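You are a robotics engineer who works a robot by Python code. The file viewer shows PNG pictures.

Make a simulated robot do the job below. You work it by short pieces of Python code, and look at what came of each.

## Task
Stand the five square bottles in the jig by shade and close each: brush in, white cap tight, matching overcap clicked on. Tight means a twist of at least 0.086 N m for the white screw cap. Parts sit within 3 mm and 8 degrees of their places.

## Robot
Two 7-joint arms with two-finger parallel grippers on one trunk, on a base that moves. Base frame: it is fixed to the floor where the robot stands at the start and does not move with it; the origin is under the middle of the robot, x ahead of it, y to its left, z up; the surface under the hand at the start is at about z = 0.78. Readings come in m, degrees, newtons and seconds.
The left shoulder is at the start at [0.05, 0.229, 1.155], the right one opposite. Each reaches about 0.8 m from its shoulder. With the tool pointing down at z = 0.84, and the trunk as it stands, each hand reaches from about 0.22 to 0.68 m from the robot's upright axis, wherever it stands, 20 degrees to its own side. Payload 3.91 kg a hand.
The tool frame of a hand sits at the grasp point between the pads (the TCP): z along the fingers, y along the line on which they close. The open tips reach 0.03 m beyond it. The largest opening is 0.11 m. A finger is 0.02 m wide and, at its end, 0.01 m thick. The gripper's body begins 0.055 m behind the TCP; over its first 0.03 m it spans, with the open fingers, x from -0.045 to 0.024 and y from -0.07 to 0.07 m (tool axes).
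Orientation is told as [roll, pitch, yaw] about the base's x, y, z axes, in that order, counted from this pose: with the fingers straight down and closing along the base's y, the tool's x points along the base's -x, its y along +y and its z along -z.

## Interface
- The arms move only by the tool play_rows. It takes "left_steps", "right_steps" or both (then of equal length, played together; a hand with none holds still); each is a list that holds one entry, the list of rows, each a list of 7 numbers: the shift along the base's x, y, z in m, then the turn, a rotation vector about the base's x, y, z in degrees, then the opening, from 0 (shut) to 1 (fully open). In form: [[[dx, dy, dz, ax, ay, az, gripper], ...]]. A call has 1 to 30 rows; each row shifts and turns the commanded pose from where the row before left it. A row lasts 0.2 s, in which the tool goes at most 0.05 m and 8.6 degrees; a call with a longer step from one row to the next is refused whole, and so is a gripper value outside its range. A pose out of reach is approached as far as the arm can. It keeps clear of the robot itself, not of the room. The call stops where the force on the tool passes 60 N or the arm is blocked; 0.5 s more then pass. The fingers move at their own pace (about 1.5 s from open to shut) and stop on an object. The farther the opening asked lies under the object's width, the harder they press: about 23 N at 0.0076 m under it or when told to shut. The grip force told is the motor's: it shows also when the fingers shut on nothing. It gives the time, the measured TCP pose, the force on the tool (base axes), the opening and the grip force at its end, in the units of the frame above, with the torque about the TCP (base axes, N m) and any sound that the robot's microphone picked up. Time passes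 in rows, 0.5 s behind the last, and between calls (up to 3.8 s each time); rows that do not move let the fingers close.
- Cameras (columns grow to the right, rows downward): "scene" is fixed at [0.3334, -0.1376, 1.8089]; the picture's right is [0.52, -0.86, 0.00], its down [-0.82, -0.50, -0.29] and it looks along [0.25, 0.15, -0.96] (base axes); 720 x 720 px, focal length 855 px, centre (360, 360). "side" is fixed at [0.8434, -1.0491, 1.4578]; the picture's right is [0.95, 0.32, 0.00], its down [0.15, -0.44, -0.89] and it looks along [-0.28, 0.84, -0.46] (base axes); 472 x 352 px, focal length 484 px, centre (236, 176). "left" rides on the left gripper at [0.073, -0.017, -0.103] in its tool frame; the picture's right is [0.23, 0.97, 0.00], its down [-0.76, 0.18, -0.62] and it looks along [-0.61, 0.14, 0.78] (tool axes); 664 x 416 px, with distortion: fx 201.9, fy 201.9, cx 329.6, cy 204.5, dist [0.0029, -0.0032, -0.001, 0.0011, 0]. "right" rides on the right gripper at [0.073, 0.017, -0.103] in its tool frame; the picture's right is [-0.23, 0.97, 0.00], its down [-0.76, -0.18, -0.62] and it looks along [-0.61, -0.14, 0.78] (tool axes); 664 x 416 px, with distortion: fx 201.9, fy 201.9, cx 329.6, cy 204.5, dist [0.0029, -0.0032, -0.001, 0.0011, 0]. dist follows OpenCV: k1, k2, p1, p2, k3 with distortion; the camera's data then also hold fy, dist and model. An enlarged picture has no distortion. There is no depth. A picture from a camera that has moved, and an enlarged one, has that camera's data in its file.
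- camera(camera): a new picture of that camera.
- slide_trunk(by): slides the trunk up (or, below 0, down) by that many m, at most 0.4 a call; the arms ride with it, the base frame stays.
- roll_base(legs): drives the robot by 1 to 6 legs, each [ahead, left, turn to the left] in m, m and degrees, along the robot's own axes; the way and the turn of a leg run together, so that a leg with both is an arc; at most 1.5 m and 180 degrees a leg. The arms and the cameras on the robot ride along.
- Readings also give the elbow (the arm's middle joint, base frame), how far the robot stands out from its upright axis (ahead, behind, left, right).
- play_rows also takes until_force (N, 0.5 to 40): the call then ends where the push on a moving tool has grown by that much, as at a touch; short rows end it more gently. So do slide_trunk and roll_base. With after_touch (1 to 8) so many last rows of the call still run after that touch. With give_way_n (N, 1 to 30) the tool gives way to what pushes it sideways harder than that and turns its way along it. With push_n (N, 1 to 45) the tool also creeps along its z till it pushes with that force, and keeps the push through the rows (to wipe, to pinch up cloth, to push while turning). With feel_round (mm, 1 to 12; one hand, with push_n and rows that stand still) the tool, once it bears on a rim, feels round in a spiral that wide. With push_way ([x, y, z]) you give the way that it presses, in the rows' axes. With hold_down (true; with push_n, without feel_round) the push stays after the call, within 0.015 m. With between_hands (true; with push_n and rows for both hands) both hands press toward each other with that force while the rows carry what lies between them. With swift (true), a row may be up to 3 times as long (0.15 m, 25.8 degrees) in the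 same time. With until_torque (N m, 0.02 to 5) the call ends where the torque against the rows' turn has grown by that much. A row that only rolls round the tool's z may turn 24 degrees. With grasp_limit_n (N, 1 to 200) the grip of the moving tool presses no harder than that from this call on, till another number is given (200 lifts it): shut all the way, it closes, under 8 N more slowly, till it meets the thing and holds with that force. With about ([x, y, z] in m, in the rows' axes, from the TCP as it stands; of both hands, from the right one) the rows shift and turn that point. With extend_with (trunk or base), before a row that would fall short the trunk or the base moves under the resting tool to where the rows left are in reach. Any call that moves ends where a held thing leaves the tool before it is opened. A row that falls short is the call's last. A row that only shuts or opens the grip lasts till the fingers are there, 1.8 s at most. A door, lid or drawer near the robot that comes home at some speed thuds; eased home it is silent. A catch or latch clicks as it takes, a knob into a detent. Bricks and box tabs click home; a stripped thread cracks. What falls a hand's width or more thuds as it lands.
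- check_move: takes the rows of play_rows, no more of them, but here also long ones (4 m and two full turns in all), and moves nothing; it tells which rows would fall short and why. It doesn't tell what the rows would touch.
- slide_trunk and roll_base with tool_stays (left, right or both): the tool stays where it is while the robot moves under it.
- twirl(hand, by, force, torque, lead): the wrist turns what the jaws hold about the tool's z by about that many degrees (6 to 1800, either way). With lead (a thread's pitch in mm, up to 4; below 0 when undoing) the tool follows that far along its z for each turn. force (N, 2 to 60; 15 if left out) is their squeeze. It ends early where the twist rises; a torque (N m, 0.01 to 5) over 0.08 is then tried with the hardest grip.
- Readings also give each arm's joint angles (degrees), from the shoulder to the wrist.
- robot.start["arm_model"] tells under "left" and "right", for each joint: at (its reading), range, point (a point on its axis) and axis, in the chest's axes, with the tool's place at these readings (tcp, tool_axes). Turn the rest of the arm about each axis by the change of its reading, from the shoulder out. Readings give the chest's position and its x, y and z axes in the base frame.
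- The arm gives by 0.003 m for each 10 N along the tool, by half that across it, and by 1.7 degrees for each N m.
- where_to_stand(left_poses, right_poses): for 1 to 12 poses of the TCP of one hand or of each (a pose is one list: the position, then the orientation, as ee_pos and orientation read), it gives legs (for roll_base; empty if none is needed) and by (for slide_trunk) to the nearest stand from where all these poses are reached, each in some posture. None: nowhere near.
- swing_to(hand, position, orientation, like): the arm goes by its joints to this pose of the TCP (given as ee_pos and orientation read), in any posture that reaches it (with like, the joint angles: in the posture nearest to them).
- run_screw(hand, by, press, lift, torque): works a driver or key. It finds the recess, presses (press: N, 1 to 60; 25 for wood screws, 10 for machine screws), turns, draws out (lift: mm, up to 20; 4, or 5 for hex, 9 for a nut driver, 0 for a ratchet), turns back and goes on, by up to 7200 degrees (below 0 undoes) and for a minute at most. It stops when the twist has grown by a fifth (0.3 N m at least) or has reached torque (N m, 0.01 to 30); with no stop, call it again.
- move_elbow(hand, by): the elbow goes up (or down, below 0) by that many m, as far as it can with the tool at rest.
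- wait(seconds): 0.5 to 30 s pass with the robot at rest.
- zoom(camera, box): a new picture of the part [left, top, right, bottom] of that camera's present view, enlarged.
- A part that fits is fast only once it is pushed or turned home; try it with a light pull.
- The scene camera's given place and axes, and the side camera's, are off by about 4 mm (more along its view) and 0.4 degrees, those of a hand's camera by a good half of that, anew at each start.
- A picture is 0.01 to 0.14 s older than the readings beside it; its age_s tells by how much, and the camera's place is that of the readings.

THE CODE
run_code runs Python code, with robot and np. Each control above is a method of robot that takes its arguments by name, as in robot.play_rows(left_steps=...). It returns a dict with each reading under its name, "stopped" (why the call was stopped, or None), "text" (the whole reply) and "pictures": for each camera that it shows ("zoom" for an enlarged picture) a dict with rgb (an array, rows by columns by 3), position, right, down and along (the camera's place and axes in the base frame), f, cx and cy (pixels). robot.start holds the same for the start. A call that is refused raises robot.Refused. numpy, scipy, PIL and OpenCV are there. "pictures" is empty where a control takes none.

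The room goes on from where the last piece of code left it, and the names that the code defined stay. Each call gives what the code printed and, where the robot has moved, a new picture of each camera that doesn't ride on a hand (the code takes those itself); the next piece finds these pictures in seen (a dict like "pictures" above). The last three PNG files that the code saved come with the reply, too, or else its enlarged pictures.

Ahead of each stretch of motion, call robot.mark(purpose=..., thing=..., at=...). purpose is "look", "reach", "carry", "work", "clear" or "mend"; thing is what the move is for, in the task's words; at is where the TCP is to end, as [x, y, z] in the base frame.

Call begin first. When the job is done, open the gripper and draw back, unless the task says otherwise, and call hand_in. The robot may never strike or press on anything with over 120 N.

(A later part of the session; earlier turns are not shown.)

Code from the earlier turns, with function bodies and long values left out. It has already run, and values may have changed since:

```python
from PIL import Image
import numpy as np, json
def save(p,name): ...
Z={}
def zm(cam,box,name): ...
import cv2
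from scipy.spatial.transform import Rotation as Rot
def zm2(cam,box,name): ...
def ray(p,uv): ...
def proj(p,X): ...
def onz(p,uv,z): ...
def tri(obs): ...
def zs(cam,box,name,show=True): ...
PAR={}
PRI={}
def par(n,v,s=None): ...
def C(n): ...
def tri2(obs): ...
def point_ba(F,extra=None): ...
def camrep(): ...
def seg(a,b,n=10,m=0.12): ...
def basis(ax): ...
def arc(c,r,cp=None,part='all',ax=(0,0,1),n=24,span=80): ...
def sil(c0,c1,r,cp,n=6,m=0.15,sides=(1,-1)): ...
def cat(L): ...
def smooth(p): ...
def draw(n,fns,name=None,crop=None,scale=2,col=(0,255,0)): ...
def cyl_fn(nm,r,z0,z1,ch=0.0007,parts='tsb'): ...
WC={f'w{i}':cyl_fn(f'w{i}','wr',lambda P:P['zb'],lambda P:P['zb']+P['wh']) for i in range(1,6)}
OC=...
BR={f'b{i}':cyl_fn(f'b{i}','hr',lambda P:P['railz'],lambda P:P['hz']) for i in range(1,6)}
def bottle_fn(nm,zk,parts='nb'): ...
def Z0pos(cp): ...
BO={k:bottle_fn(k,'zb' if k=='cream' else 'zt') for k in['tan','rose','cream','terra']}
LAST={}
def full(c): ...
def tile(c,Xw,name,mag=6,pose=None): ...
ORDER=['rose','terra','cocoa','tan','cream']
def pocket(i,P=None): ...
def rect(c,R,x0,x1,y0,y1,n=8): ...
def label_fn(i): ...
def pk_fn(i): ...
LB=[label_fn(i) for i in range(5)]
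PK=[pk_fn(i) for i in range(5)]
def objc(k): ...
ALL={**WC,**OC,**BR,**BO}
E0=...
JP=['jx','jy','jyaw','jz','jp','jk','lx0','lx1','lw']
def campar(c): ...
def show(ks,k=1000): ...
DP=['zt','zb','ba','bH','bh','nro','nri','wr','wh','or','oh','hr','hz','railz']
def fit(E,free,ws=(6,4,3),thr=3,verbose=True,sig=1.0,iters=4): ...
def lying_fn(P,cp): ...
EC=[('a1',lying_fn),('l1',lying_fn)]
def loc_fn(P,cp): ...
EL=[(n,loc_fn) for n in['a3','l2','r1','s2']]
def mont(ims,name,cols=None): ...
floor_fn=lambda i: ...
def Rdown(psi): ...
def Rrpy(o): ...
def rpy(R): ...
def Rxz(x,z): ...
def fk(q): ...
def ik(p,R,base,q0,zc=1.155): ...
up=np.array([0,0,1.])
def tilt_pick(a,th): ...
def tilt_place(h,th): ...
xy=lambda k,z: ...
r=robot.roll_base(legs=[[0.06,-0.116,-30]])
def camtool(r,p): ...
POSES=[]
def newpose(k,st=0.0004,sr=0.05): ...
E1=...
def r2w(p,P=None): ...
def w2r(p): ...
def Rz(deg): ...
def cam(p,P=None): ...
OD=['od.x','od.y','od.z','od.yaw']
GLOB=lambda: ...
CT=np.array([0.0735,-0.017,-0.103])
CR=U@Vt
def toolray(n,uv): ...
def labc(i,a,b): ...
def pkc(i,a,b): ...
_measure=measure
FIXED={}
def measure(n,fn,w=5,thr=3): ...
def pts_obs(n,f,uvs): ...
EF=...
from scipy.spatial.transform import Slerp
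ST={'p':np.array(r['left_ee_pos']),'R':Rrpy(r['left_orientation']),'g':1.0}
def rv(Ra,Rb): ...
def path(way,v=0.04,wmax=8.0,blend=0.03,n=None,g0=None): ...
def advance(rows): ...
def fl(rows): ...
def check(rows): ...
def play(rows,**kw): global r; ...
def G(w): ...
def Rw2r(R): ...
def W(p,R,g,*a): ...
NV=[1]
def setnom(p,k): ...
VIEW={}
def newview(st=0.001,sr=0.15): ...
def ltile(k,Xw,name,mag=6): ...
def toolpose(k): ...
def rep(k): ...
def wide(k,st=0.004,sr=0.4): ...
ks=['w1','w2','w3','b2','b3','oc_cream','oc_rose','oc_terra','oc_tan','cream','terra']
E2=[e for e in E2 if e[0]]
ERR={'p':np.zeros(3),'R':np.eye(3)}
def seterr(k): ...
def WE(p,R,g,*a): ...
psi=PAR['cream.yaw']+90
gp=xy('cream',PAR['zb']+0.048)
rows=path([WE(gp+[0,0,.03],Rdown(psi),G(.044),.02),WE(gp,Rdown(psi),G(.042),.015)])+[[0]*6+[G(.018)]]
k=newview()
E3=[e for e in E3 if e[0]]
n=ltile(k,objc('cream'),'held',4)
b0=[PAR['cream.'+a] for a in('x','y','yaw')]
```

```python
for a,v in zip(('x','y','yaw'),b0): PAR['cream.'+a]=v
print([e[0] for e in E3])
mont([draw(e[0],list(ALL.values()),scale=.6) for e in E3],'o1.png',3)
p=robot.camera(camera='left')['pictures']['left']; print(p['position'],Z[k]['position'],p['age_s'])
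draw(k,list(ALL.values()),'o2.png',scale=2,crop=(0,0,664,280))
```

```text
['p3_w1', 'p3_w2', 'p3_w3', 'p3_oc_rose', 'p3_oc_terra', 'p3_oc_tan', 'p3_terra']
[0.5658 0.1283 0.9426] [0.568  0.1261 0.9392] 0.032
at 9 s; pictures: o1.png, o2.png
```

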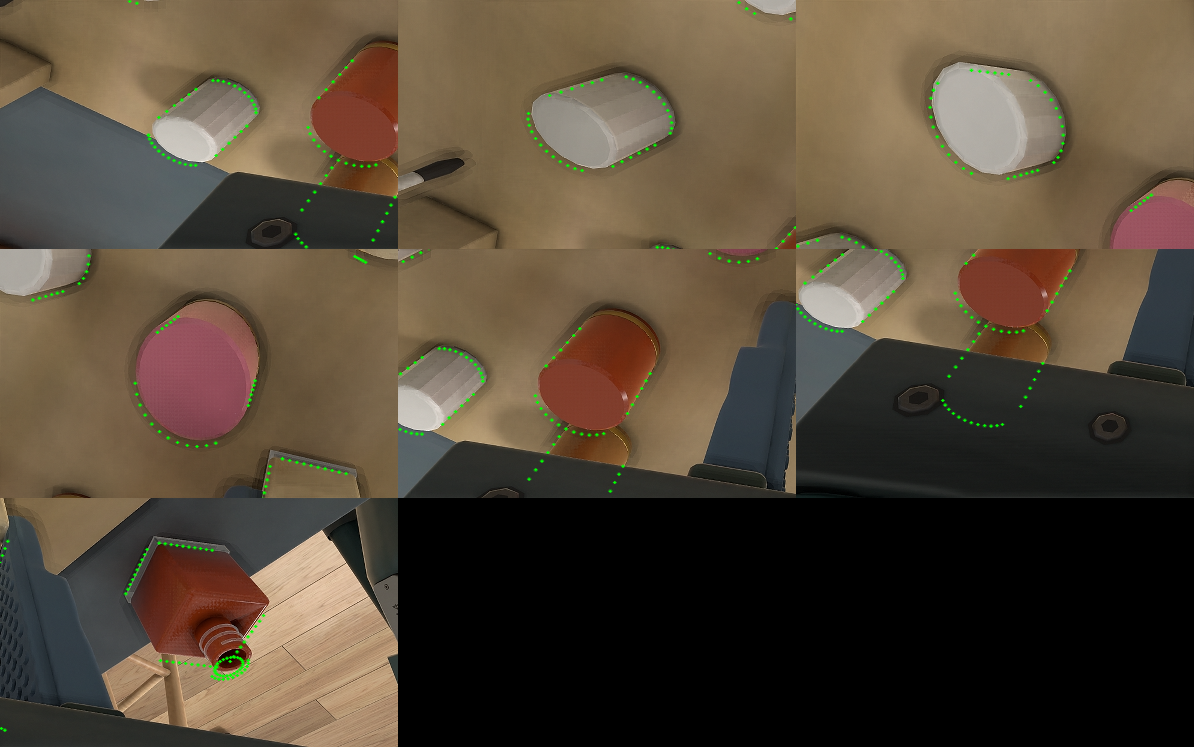

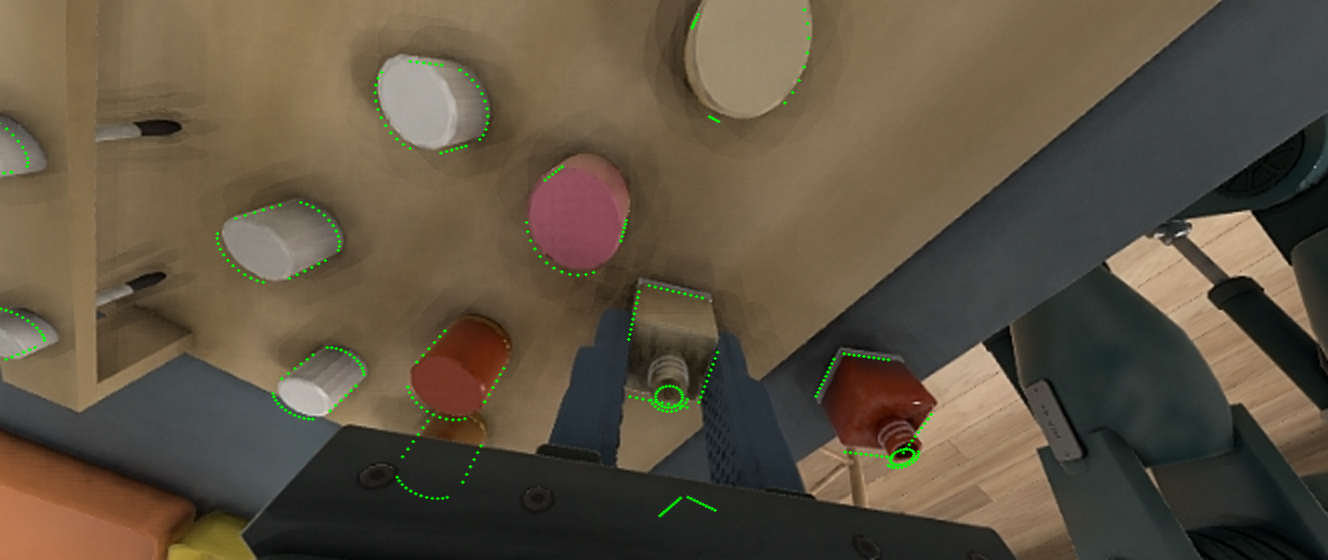

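```python
def locate(k,objs,mag=4,extra=()):
    wide(k,0.003,0.25)
    fit([(k,f) for _,f,_ in objs],campar(k),ws=(5,3,2),verbose=False)
    LAST['left']=Z[k]
    E=[(ltile(k,c,nm,mag),f) for nm,f,c in objs]; E=[e for e in E if e[0]]
    fit(E,campar(k),ws=(6,4,3)); rep(k); VIEW[k]['E']=E; return E
def O(*ks): return [(j,ALL[j],objc(j)) for j in ks]
E3=locate(k,O('w1','w2','w3','oc_rose','oc_terra','terra'))
n=ltile(k,objc('cream'),'held',4)
fit([(n,BO['cream'])],['cream.x','cream.y','cream.yaw'],ws=(6,4,3)); print(b0); show(['cream.x','cream.y','cream.yaw'])
mont([draw(e[0],list(ALL.values()),scale=.6) for e in E3[:5]]+[draw(n,[BO['cream']],scale=.6)],'o1.png',3)
```

```text
n 229 median|r| 0.52
p3 tool [0.5119 0.1782 0.8387] [  0.05  -0.1  124.05] true-cmd mm [-0.32  1.38  1.46] deg [ 0.05  0.14 -0.08]
n 65 median|r| 0.77
[0.5116358282996436, 0.1769909341232782, 34.15171570776756]
cream.x=512.43, cream.y=177.38, cream.yaw=34.47
at 9 s; pictures: o1.png
```

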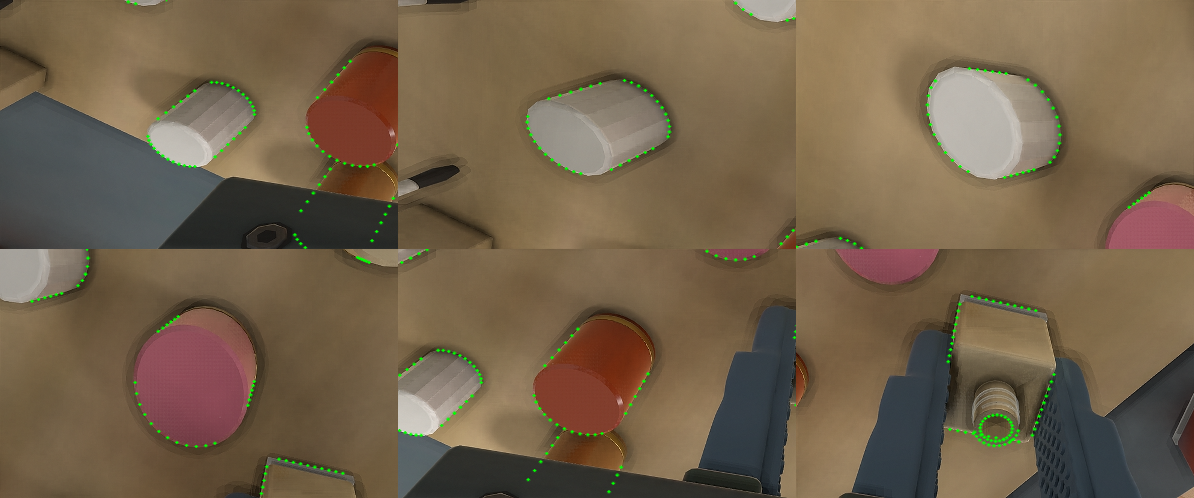

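```python
HELD={}
def sethold(k,pw,Rw):
    p,R=toolpose(k); HELD['p']=R.T@(np.array(pw)-p); HELD['R']=R.T@Rw; print('held in tool',np.round(HELD['p']*1000,2))
def tool_for(pw,Rw):
    R=Rw@HELD['R'].T; return np.array(pw)-R@HELD['p'],R
sethold(k,xy('cream',PAR['zb']),Rz(PAR['cream.yaw']))
HELD['R']=Rdown(90).T  # pads square the bottle up
ERR['p']=np.zeros(3); ERR['R']=np.eye(3)
Rj=Rz(PAR['jyaw']); tp,tR=tool_for(pocket('cream')+[0,0,0.005],Rj)
p0,R0_=toolpose(k); g=ST['g']
rows=path([W(p0+[0,0,.06],R0_,g,.025),W((p0+tp)/2*[1,1,0]+[0,0,.915],Rdown(108),g),W(tp+[0,0.004,.04],tR,g),W(tp,tR,g,.015)])
robot.mark(purpose='carry',thing='cream bottle',at=list(w2r(tp-[0,0,.019])))
play(rows)
k=newview()
def J(*ids): return [(f'l{i}',LB[i],pocket(i)+[.03,0,0]) for i in ids]
def JP_(*ids): return [(f'k{i}',PK[i],pocket(i)) for i in ids]
draw(k,LB+PK,'o1.png',scale=2,crop=(0,0,664,280))
```

```text
held in tool [ 1.07  0.03 49.25]
t 12.8 stop None pos [0.6251, -0.2931, 0.8564] [0.0, 0.0, 93.2] read-cmd [-0.2 -0.4  0.4] [0.  0.  0.1] F [-0.3, -0.1, -0.1] M [0.03, -0.01, -0.01] w 0.027 22.0 q [81.0, 18.0, -94.4, 52.2, -92.5, 79.1, -22.1]
["left joints allow a turn about the tool's z of: [150.0, -190.0]"]
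at 13 s; pictures: scene, side, o1.png
```

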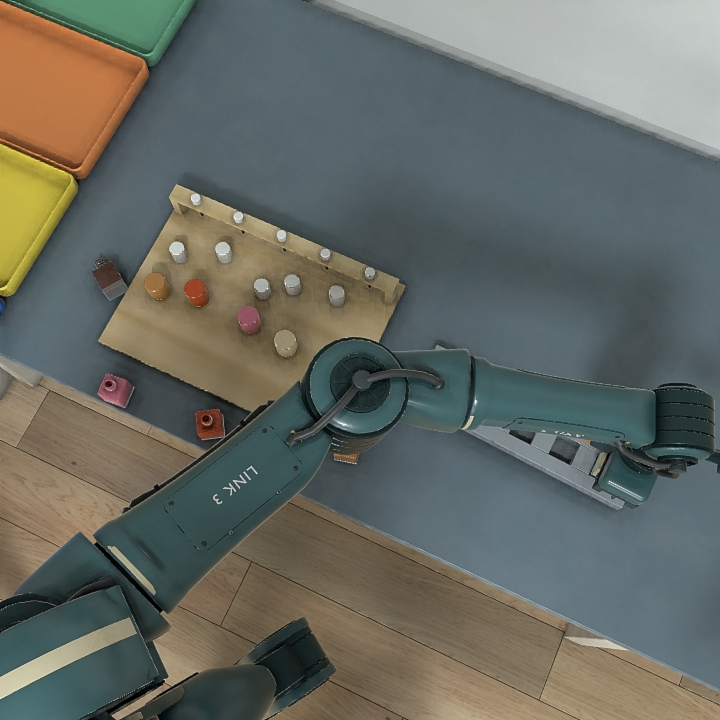

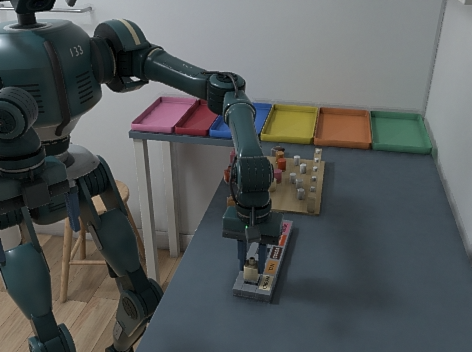

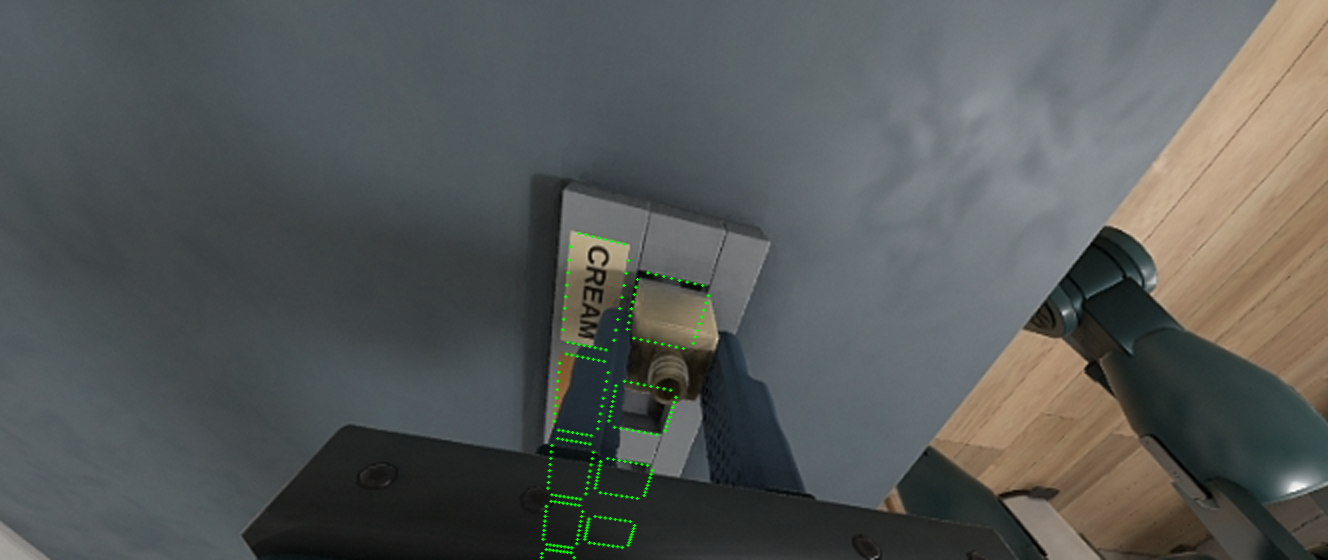

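```python
def hitbox(o,Xs,c,R,h):
    oo=R.T@(o-c); D=(Xs-o)@R; D=np.where(abs(D)<1e-12,1e-12,D); t1=(-h-oo)/D; t2=(h-oo)/D
    tn=np.minimum(t1,t2).max(1); tf=np.maximum(t1,t2).min(1); return (tn<tf)&(tf>0)&(tn<0.995)
def handboxes(p,R,w):
    B=[]
    for s in(1,-1):
        B.append((p+R@[0,s*(w/2+.006),0.0],R,np.array([.0125,.008,.033]))); B.append((p+R@[0,s*(w/2+.010),-0.025],R,np.array([.016,.012,.033])))
    B.append((p+R@[-.008,0,-.13],R,np.array([.036,.075,.08]))); return B
OCC={}   # picture name -> boxes
def measure(n,fn,w=5,thr=3):
    if (n,fn) in FIXED: return FIXED[(n,fn)]
    q,nr,ok=_measure(n,fn,w,thr)
    B=Z[n].get('occ') or OCC.get(Z[n].get('pose'))
    if B:
        o=C(n)['position']; Xs=fn(PAR,o)[0]
        for b in B:
            if len(b)>3 and b[3]==getattr(fn,'own',None): continue
            ok=ok&~hitbox(o,Xs,*b[:3])
    return q,nr,ok
par('jx0',-0.0345);par('jx1',0.0435);par('jl',0.1405)
def jig_fn(P,cp):
    c=np.array([P['jx'],P['jy'],P['jz']]); R=Rz(P['jyaw']); W_=lambda x,y:c+R@[x,y,0]
    return cat([seg(W_(P['jx0'],-P['jl']),W_(P['jx0'],P['jl']),40,.02),seg(W_(P['jx1'],-P['jl']),W_(P['jx1'],P['jl']),40,.02),seg(W_(P['jx0'],P['jl']),W_(P['jx1'],P['jl']),12),seg(W_(P['jx0'],-P['jl']),W_(P['jx1'],-P['jl']),12)])
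Rj=Rz(PAR['jyaw']); cj=np.array([PAR['jx'],PAR['jy'],PAR['jz']])
for n_,uv in [('j1',(212,59)),('j1',(42,375)),('z2',(685,418)),('z2',(612,577))]: print(Rj.T@(onz(C(n_),uv,PAR['jz'])-cj))
def held_bottle(P,cp):
    c=np.array([P['h.x'],P['h.y'],P['h.z']]); R=HELD['Rw']@Rz(P['h.yaw']); a=P['ba']/2; top=c+R@[0,0,P['bH']]; ax=R[:,2]
    L=[arc(top,P['nri'],ax=ax),arc(top,P['nro'],cp,'far',ax=ax)]
    cs=[c+R@[a*i,a*j,0] for i,j in[(1,1),(-1,1),(-1,-1),(1,-1)]]; vis=[((cs[i]+cs[(i+1)%4])/2-c)@(cp-cs[i])>0 for i in range(4)]
    for i in range(4):
        A,B=cs[i],cs[(i+1)%4]
        L.append(seg(A,B) if vis[i] else seg(A+ax*P['bh'],B+ax*P['bh']))
    return cat(L)
held_bottle.own='held'
def occ_for(k,heldbox=None):
    p,R=toolpose(k); B=handboxes(p,R,VIEW[k]['r']['left_gripper_width'])
    if heldbox is not None:
        Rw=R@HELD['R']; pw=p+R@HELD['p']
        for z0,z1,a in heldbox: B.append((pw+Rw@[0,0,(z0+z1)/2],Rw,np.array([a,a,(z1-z0)/2]),'held'))
    OCC[k]=B+[b for b in STATIC.values()]; return OCC[k]
STATIC={}
BOTBOX=[(-.001,.037,.0155),(.035,.051,.0075)]
occ_for(k,BOTBOX)
E4=locate(k,J(4,3)+JP_(4,3))
def heldfit(k,fn,free,pics,ws=(6,4,3),sz=0.0005):
    p,R=toolpose(k); pw=p+R@HELD['p']; HELD['Rw']=R@HELD['R']
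    par('h.x',pw[0],.002);par('h.y',pw[1],.002);par('h.z',pw[2],sz);par('h.yaw',0,1.0)
    fit([(n,fn) for n in pics],free,ws=ws); h=np.array([PAR['h.x'],PAR['h.y'],PAR['h.z']]); print('held',h,'moved vs. grasp',np.round((h-pw)*1000,2),'dyaw',round(PAR['h.yaw'],2)); return h
HP=['h.x','h.y','h.z','h.yaw']
pw=pocket('cream')+[0,0,.025]
n1=ltile(k,pw,'held',4); n2=tile('side',pw,f'{k}_side'); Z[n2]['occ']=OCC[k]
h=heldfit(k,held_bottle,HP,[n1]); print('offset',(h-pocket('cream'))*1000)
mont([draw(n1,[held_bottle,jig_fn]+LB+PK,scale=1.3),draw(n2,[held_bottle]+LB+PK,scale=2,crop=(100,40,400,310))],'o1.png',2)
```

```text
[0.0446 0.1399 0.    ]
[-0.0314  0.1399  0.    ]
[ 0.0446 -0.1395  0.    ]
[-0.0326 -0.1388  0.    ]
n 28 median|r| 0.23
p4 tool [ 0.6243 -0.2935  0.8582] [ 0.08 -0.03 93.05] true-cmd mm [-0.57 -0.24  1.11] deg [ 0.03  0.09 -0.04]
n 56 median|r| 0.26
held [ 0.6244 -0.2945  0.8088] moved vs. grasp [ 0.11  0.06 -0.11] dyaw 0.18
offset [-0.5412 -0.1581  5.9962]
at 13 s; pictures: o1.png
```

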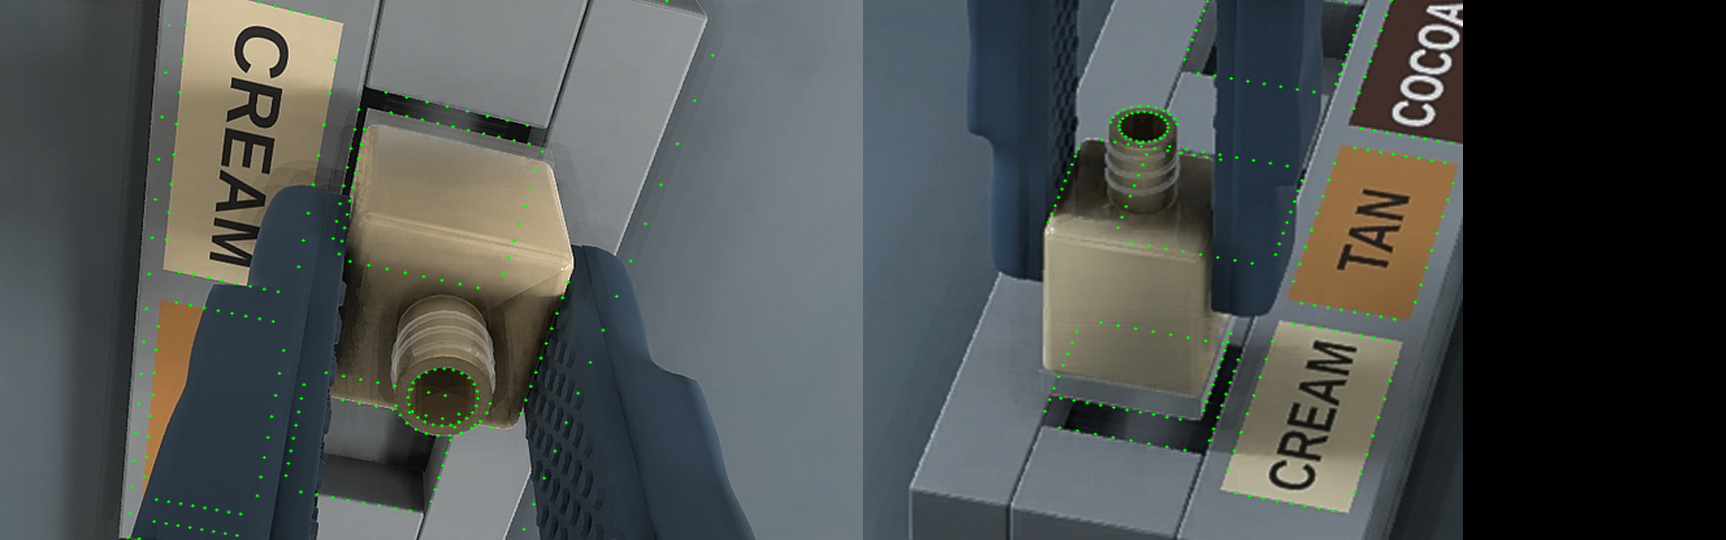

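```python
PAR['jx0']=-0.0320;PAR['jx1']=0.0446;PAR['jl']=0.1398
def resync():
    pc=robot.camera(camera='left')['pictures']['left']; Rm=Rrpy(r['left_orientation'])
    ST['p']=(np.array(r['left_ee_pos'])+pc['position']-ST['R']@CT)/2
    if np.degrees(np.linalg.norm(rv(ST['R'],Rm)))>0.5: ST['R']=Rm
def shift_rows(d,steps,g=None,turn=(0,0,0)):
    "lateral part and turn in the first row, then down by the steps"
    g=ST['g'] if g is None else g; rows=[[0,0,s,0,0,0,g] for s in steps]; rows[0][0]=d[0]; rows[0][1]=d[1]; rows[0][3:6]=list(turn); return rows
d=pocket('cream')-h; dz=d[2]-0.0142
robot.mark(purpose='carry',thing='cream bottle',at=list(ST['p']+[d[0],d[1],dz]))
play(shift_rows(d,[-.003]+[(dz+.003)/4]*4),until_force=8)
if r['stopped']: resync()
n2=tile('side',pocket('cream')+[0,0,.02],'sv'); save(Z[n2],'o1.png')
```

```text
t 14.0 stop None pos [0.6257, -0.2935, 0.8384] [0.0, 0.0, 93.2] read-cmd [-0.1 -0.9  2.6] [0.  0.  0.1] F [0.2, 0.2, 3.3] M [-0.01, 0.04, 0.0] w 0.027 21.1 q [79.1, 17.0, -94.8, 49.9, -93.0, 77.2, -23.2]
["left joints allow a turn about the tool's z of: [140.0, -190.0]"]
at 14 s; pictures: scene, side, o1.png
```

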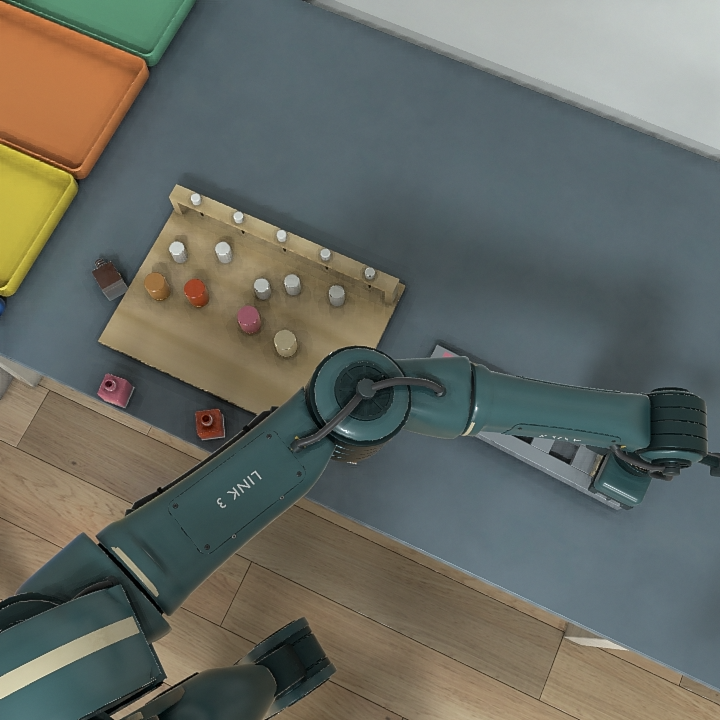

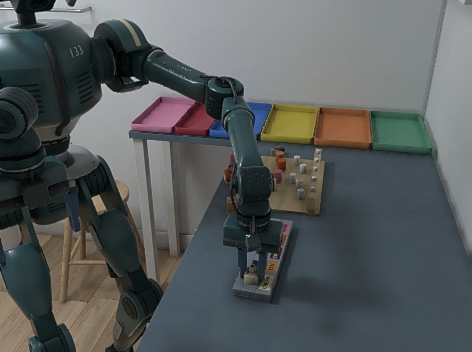

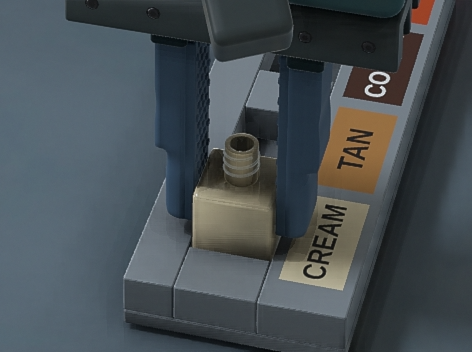

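```python
for a,v in zip(('x','y','yaw'),b0): PAR['cream.'+a]=v
for kk in('p3','p4'): wide(kk,0.0009,0.12)
EG=E0+E1+EF+E2+E3+E4
sd=fit(EG,GLOB()+['fg','fw','fz'],ws=(3,),iters=4)
show(DP);show(JP);show(OD);camrep()
for kk in('p2','p3','p4'): rep(kk)
def cur(): return r2w(ST['p']),Rz(PAR['od.yaw'])@ST['R']
def seated(name,top=.037): STATIC[name]=(pocket(name)+[0,0,-.014+top/2],Rz(PAR['jyaw']),np.array([.015,.015,top/2]),'bottle_'+name); STATIC[name+'n']=(pocket(name)+[0,0,-.014+.035],Rz(PAR['jyaw']),np.array([.0075,.0075,.016]),'bottle_'+name)
seated('cream')
def release_rows(w): return [[0]*6+[G(w)]]
robot.mark(purpose='clear',thing='cream bottle',at=list(ST['p']+[0,0,.05]))
play(release_rows(.040))
p,R=cur(); psi=PAR['rose.yaw']+90; gp=xy('rose',PAR['zt']+0.048-0.001)
rows=path([W(p+[0,0,.06],R,G(.044),.03),W((p+gp)/2*[1,1,0]+[0,0,.92],Rdown(98),G(.044),.045),W(gp+[0,0,.062],Rdown(psi),G(.044),.045),W(gp,Rdown(psi),G(.042),.02)])+[[0]*6+[G(.018)]]
robot.mark(purpose='reach',thing='rose bottle',at=list(w2r(gp)))
print(len(rows)); play(rows)
k=newview(); draw(k,list(ALL.values()),'o1.png',scale=2,crop=(0,0,664,280))
```

```text
n 5085 median|r| 0.27
zt=781.39, zb=789.32, ba=27.61, bH=49.39, bh=34.34, nro=5.68, nri=4.14, wr=9.48, wh=25.23, or=13.05, oh=33.27, hr=5.98, hz=842.48, railz=832.87
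jx=619.71, jy=-190.27, jyaw=3.09, jz=802.63, jp=52.05, jk=29.04, lx0=19.22, lx1=41.22, lw=46.02
od.x=-0.38, od.y=-0.25, od.z=1.31, od.yaw=-0.01
scene [-0.8  1.4  1.7] [ 0.08 -0.18 -0.14]
side [ 0.1  2.6 -0.1] [0.08 0.02 0.1 ]
left [-2.4  0.7  2.9] [ 0.23 -0.12 -0.03]
right [ 0.6 -0.9  0.4] [-0.01 -0.1   0.13]
p2 tool [0.5086 0.1775 0.8853] [ -0.01   0.03 124.35] true-cmd mm [-0.5  -0.18 -0.27] deg [-0.02 -0.02  0.05]
p3 tool [0.5123 0.1782 0.8385] [ -0.    -0.06 124.05] true-cmd mm [-0.18  1.07  0.98] deg [ 0.04  0.07 -0.04]
p4 tool [ 0.6247 -0.2934  0.8578] [ 0.03 -0.   93.05] true-cmd mm [-0.17 -0.35  0.45] deg [ 0.    0.03 -0.  ]
t 14.6 stop None pos [0.6249, -0.2925, 0.836] [0.0, 0.0, 93.2] read-cmd [-0.9  0.1  0.2] [0.  0.  0.1] F [-0.5, 0.6, -0.9] M [0.02, -0.05, -0.03] w 0.0401 0.0 q [78.9, 17.2, -94.8, 50.3, -93.1, 77.0, -23.0]
["left joints allow a turn about the tool's z of: [140.0, -190.0]"]
20
t 19.5 stop None pos [0.4038, 0.2575, 0.8269] [0.1, -0.2, 102.2] read-cmd [ 0.4  0.3 -0.2] [0.2 0.1 0.1] F [-1.1, 0.6, -0.3] M [0.0, -0.01, 0.03] w 0.0278 20.8 q [84.7, 127.7, -116.8, 121.2, -104.4, 62.2, -51.7]
["left joints allow a turn about the tool's z of: [120.0, -230.0]"]
at 20 s; pictures: scene, side, o1.png
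```

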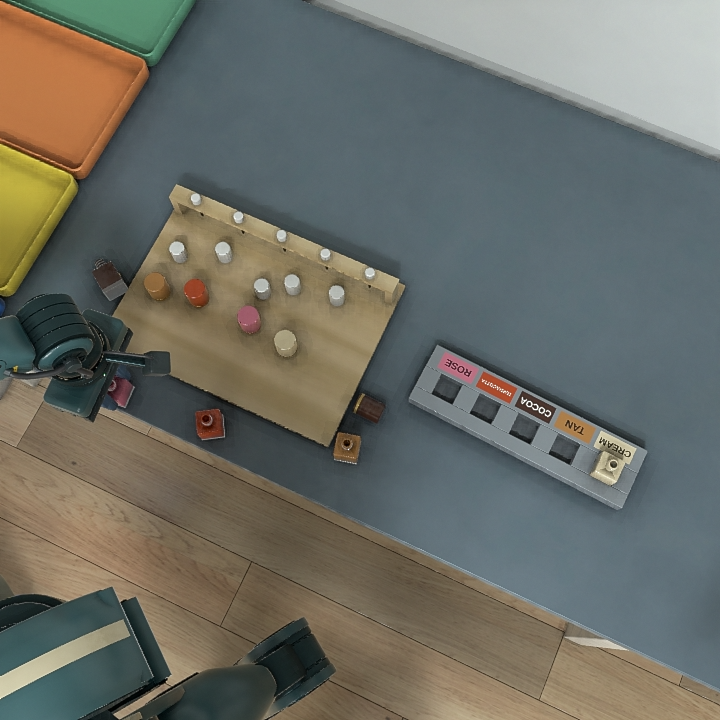

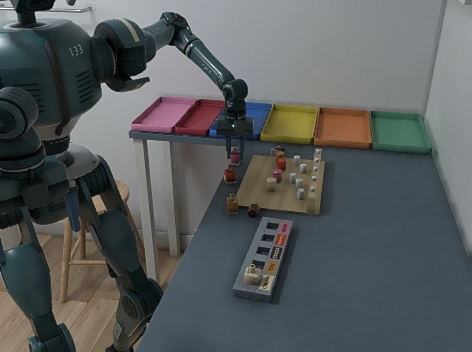

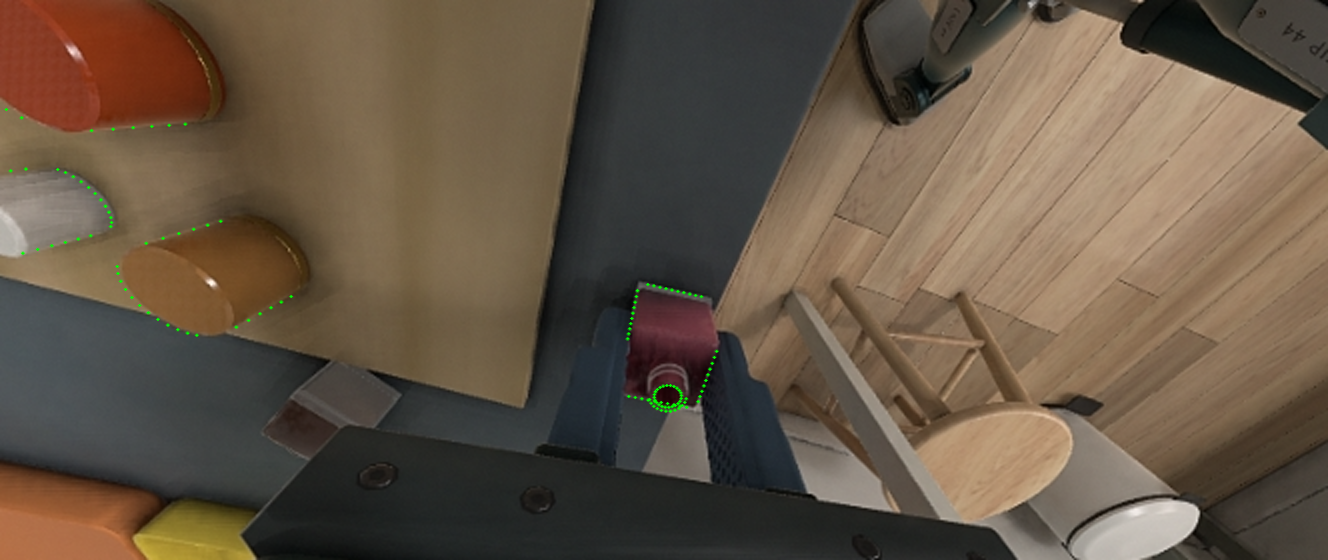

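```python
A=onz(C('a3'),(169,456),PAR['zb']);B=onz(C('a1'),(110,662),PAR['zb']);Cc=onz(C('z1'),(688,265),PAR['zb'])
par('bx',A[0]);par('by',A[1]);par('byaw',np.degrees(np.arctan2(*(B-A)[1::-1]))-90);par('bl',np.linalg.norm(B-A));par('bw',np.linalg.norm(Cc-A))
def board_fn(P,cp):
    c=np.array([P['bx'],P['by'],P['zb']]); R=Rz(P['byaw']); cs=[c+R@[x,y,0] for x,y in[(0,0),(P['bw'],0),(P['bw'],P['bl']),(0,P['bl'])]]; L=[]
    for i in range(4):
        A,B=cs[i],cs[(i+1)%4]; nrm=np.cross(B-A,up); dz=up*(P['zt']-P['zb']) if nrm@(cp-A)>0 else 0*up
        L.append(seg(A+dz,B+dz,40,.02))
    return cat(L)
BP=['bx','by','byaw','bl','bw']
EB=[(n,board_fn) for n in['a1','a3','a4','a5','l1','l2','s2','s3','s4','0scene_b5','0scene_b1']]
fit(EB,BP,ws=(5,3)); show(BP)
def bedge(x,y): return np.array([PAR['bx'],PAR['by'],PAR['zb']])+Rz(PAR['byaw'])@[x,y,0]
def Bd(*ps): return [(f'bd{i}',board_fn,bedge(*p)) for i,p in enumerate(ps)]
HELD['p']=np.array([0,0,.048]); HELD['R']=Rdown(90).T; occ_for(k,BOTBOX)
E5=locate(k,O('oc_terra','oc_tan','w1')+Bd((0,.22),(0.01,.31)))
n1=ltile(k,objc('rose'),'held',4)
p,R=toolpose(k); HELD['p']=R.T@(xy('rose',PAR['zt'])-p)
h=heldfit(k,held_bottle,['h.x','h.y','h.yaw'],[n1]); sethold(k,h,HELD['Rw'])
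def carry_bottle(name):
    global k
    Rj=Rz(PAR['jyaw']); tp,tR=tool_for(pocket(name)+[0,0,0.005],Rj); p0,R0_=cur(); g=ST['g']; mid=Slerp([0,1],Rot.from_matrix([R0_,tR]))(.5).as_matrix()
    rows=path([W(p0+[0,0,.07],R0_,g,.025),W((p0+tp)/2*[1,1,0]+[0,0,.915],mid,g),W(tp+[0,0,.045],tR,g),W(tp,tR,g,.015)])
    robot.mark(purpose='carry',thing=name+' bottle',at=list(w2r(tp-[0,0,.019]))); play(rows)
def hover_bottle(name):
    global k,h
    k=newview(); i=ORDER.index(name); occ_for(k,BOTBOX); ids=[j for j in(i+1,i,i-1) if 0<=j<5]
    E=locate(k,J(*ids)+JP_(*[j for j in ids if ORDER[j] not in STATIC])+[('jig',jig_fn,pocket(i)+[-.02,-.03,0])])
    pw=pocket(i)+[0,0,.025]; n1=ltile(k,pw,'held',4); n2=tile('side',pw,f'{k}_side'); Z[n2]['occ']=OCC[k]
    h=heldfit(k,held_bottle,HP,[n1,n2]); print('offset',(h-pocket(i))*1000,'rpy',Rot.from_matrix(HELD['Rw']@Rz(PAR['h.yaw'])).as_euler('xyz',degrees=True))
    mont([draw(n1,[held_bottle,jig_fn]+LB+PK,scale=1),draw(n2,[held_bottle]+LB+PK,scale=1.5,crop=(100,40,400,310))],'o1.png',2); return E
carry_bottle('rose'); E6=hover_bottle('rose')
```

```text
n 340 median|r| 0.32
bx=480.76, by=2.09, byaw=6.55, bl=318.59, bw=230.48
n 72 median|r| 0.17
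p5 tool [0.4034 0.2577 0.8284] [  0.2   -0.18 102.15] true-cmd mm [0.29 0.65 0.04] deg [0.13 0.24 0.06]
n 54 median|r| 0.51
held [0.4032 0.2577 0.7814] moved vs. grasp [0.18 0.67 0.  ] dyaw 0.13
held in tool [ 0.1  -0.07 47.04]
t 23.1 stop None pos [0.6144, -0.0855, 0.8551] [0.0, 0.1, 93.3] read-cmd [-0.   0.5  1.8] [-0.1 -0.   0.2] F [0.0, 0.5, -0.1] M [0.01, -0.03, 0.0] w 0.0278 21.4 q [80.9, 56.0, -97.3, 89.1, -95.0, 75.0, -22.8]
["left joints allow a turn about the tool's z of: [150.0, -190.0]"]
n 97 median|r| 0.27
p6 tool [ 0.6146 -0.0861  0.8555] [ 0.28 -0.01 93.27] true-cmd mm [0.6  0.1  0.85] deg [-0.    0.28  0.18]
n 116 median|r| 0.5
held [ 0.6145 -0.0864  0.8086] moved vs. grasp [ 0.04 -0.17  0.18] dyaw 0.13
offset [ 0.4094 -0.0701  6.0228] rpy [0.0153 0.283  3.4009]
at 23 s; pictures: scene, side, o1.png
```

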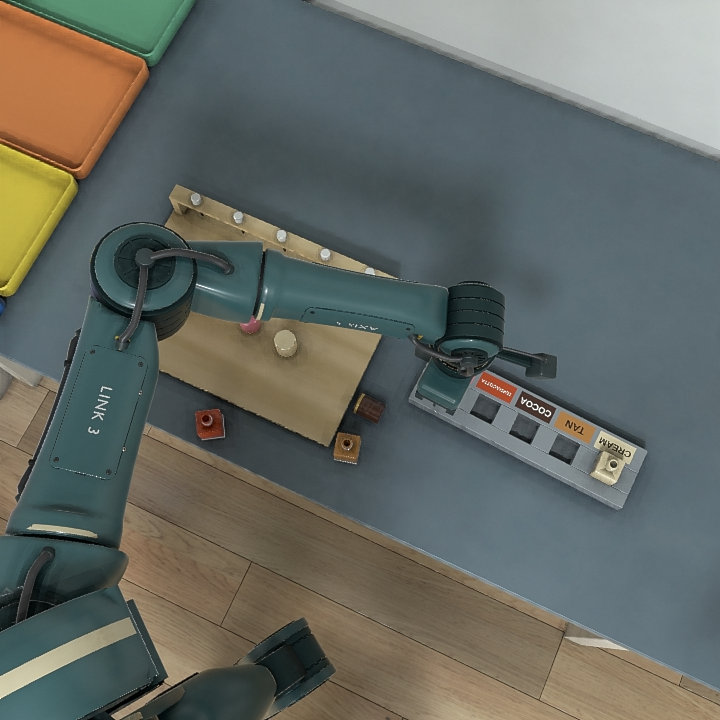

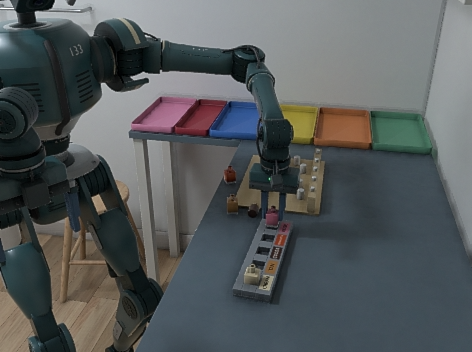

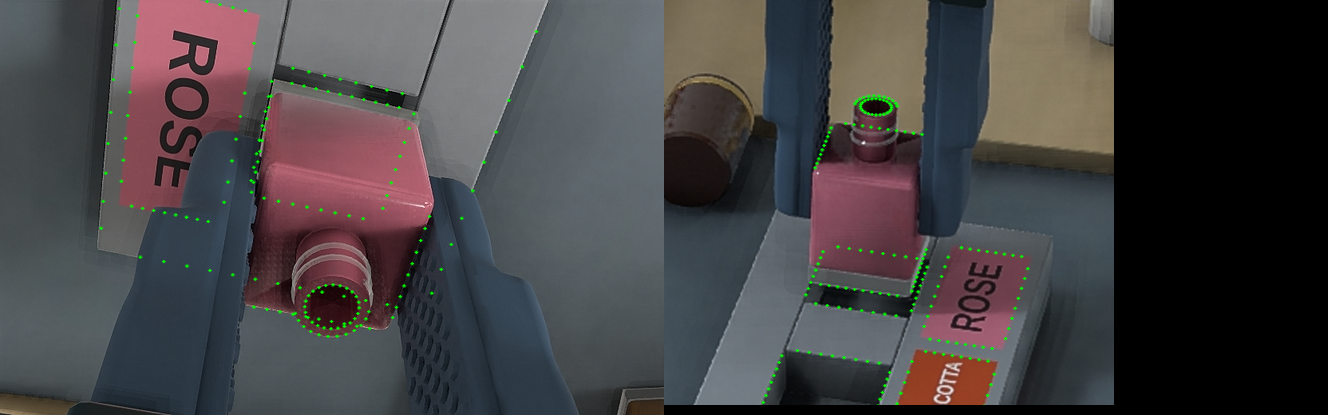

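```python
def lower_bottle(name):
    d=pocket(name)-h; dz=d[2]-0.0138; dy=PAR['jyaw']-Rot.from_matrix(HELD['Rw']@Rz(PAR['h.yaw'])).as_euler('xyz',degrees=True)[2]
    robot.mark(purpose='carry',thing=name+' bottle',at=list(ST['p']+[d[0],d[1],dz]))
    play(shift_rows(d,[-.003]+[(dz+.003)/4]*4,turn=(0,0,dy*0.7)),until_force=8)
    if r['stopped']: resync()
    n2=tile('side',pocket(name)+[0,0,.02],'sv'); save(Z[n2],'o1.png')
lower_bottle('rose')
```

```text
t 24.4 stop None pos [0.6149, -0.0858, 0.8345] [0.0, 0.0, 92.8] read-cmd [0.9 0.1 1. ] [-0.  -0.  -0.1] F [0.4, 0.2, 4.2] M [0.07, -0.01, 0.01] w 0.0278 21.0 q [78.8, 55.1, -97.8, 87.7, -96.0, 72.8, -23.4]
["left joints allow a turn about the tool's z of: [150.0, -190.0]"]
at 24 s; pictures: scene, side, o1.png
```

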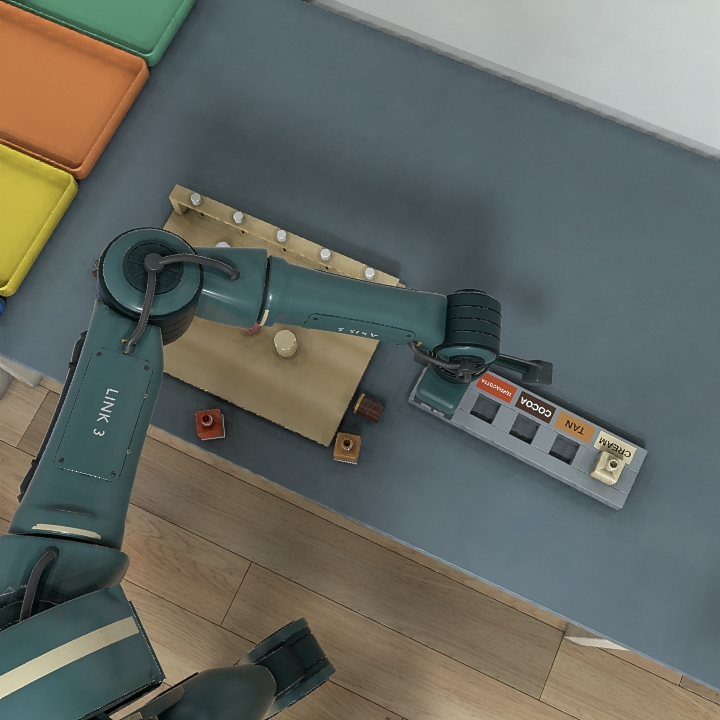

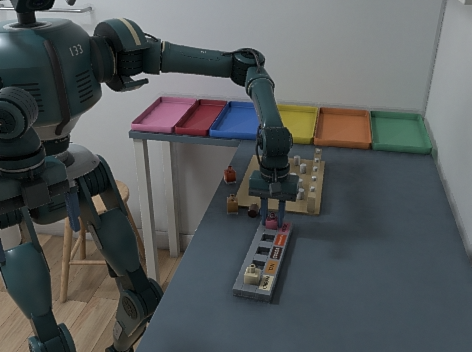

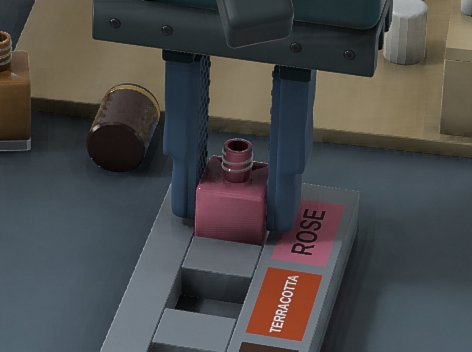

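```python
seated('rose')
LAST['left']=Z['p5']
fit(EC,['cocoa.x','cocoa.y','cocoa.yaw'],ws=(8,5,3)); show(['cocoa.x','cocoa.y','cocoa.yaw'])
fit(EL,['oc_cocoa.x','oc_cocoa.y','oc_cocoa.yaw'],ws=(8,5,3)); show(['oc_cocoa.x','oc_cocoa.y','oc_cocoa.yaw'])
jx=Rz(PAR['jyaw'])@[1,0,0]; aco=Rz(PAR['cocoa.yaw'])@[1,0,0]; aoc=Rz(PAR['oc_cocoa.yaw'])@[1,0,0]
TH=30; Rp=tilt_pick(aco,TH); Rq=tilt_place(jx,TH)
tip=xy('cocoa',PAR['zt'])+aco*0.026+up*0.008; gp=tip-0.03*Rp[:,2]
qp=pocket('cocoa')+up*(-.014+.026)+jx*(0.0138-.008)-0.03*Rq[:,2]
print(gp,qp,rpy(Rp),rpy(Rq))
def longrows(way):
    p,R=ST['p'],ST['R']; rows=[]
    for w in way:
        rows.append(list(w[0]-p)+list(np.degrees(rv(R,w[1])))+[w[2]]); p,R=w[0],w[1]
    return rows
p,R=cur(); g=G(.044)
way1=[W(p+[0,0,.06],R,g,.03),W([0.55,0.17,0.93],Rdown(170),g,.045),W(gp-0.055*Rp[:,2],Rp,g,.045),W(gp,Rp,g,.02)]
sl=Slerp([0,1],Rot.from_matrix([Rp,Rq]))
way2=[W(gp+[0,0,.07],Rp,g,.025),W([0.53,0.10,0.93],sl(.55).as_matrix(),g),W(qp+[0,0,.08],Rq,g),W(qp,Rq,g,.015)]
check(longrows(way1)); check(longrows(way1+way2))
Image.new('RGB',(8,8)).save('o1.png')
```

```text
n 89 median|r| 0.67
cocoa.x=508.69, cocoa.y=334.49, cocoa.yaw=63.95
n 130 median|r| 0.89
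oc_cocoa.x=544.77, oc_cocoa.y=-0.70, oc_cocoa.yaw=-85.41
[0.5267 0.3713 0.8154] [ 0.5996 -0.1914  0.8296] [   0.     -30.    -116.052] [   0.       60.     -176.9062]
4 rows: every row is in reach
8 rows: every row is in reach
at 24 s; pictures: scene, side, o1.png
```

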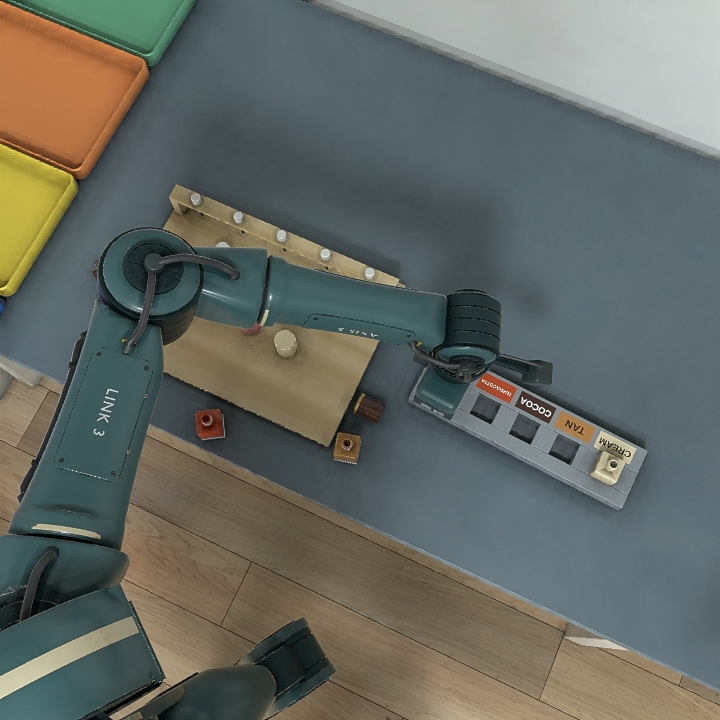

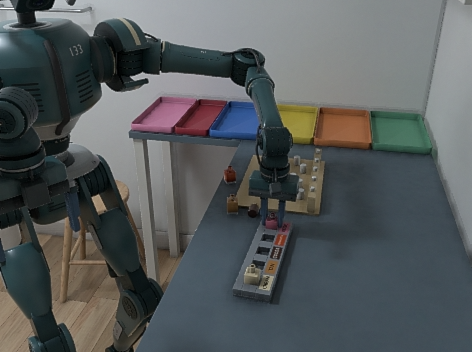

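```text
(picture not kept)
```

```python
robot.mark(purpose='clear',thing='rose bottle',at=list(ST['p']+[0,0,.05]))
play(release_rows(.040))
robot.mark(purpose='reach',thing='cocoa bottle',at=list(w2r(gp)))
rows=path(way1[:3]+[W(gp-0.04*Rp[:,2],Rp,g,.02)]); print(len(rows)); play(rows)
k=newview(); occ_for(k)
draw(k,list(WC.values())+list(OC.values())+list(BR.values())+[lying_fn,board_fn],'o1.png',scale=2,crop=(0,0,664,280))
```

```text
t 25.4 stop None pos [0.6147, -0.0859, 0.8344] [0.1, 0.0, 92.8] read-cmd [0.7 0.  0.9] [-0.   0.1 -0.1] F [0.7, -0.2, 0.6] M [0.01, 0.02, -0.05] w 0.0393 0.0 q [78.8, 55.1, -97.8, 87.8, -96.0, 72.8, -23.4]
["left joints allow a turn about the tool's z of: [150.0, -190.0]"]
23
t 30.5 stop None pos [0.5357, 0.3901, 0.8485] [0.1, -30.0, -116.0] read-cmd [-0.1  0.6 -0.2] [-0.  -0.1  0.1] F [0.0, 1.1, -0.4] M [-0.01, 0.01, 0.03] w 0.0434 0.0 q [64.2, 85.9, -118.6, 30.0, -27.4, 91.7, 23.7]
["left joints allow a turn about the tool's z of: [190.0, -150.0]"]
at 30 s; pictures: scene, side, o1.png
```

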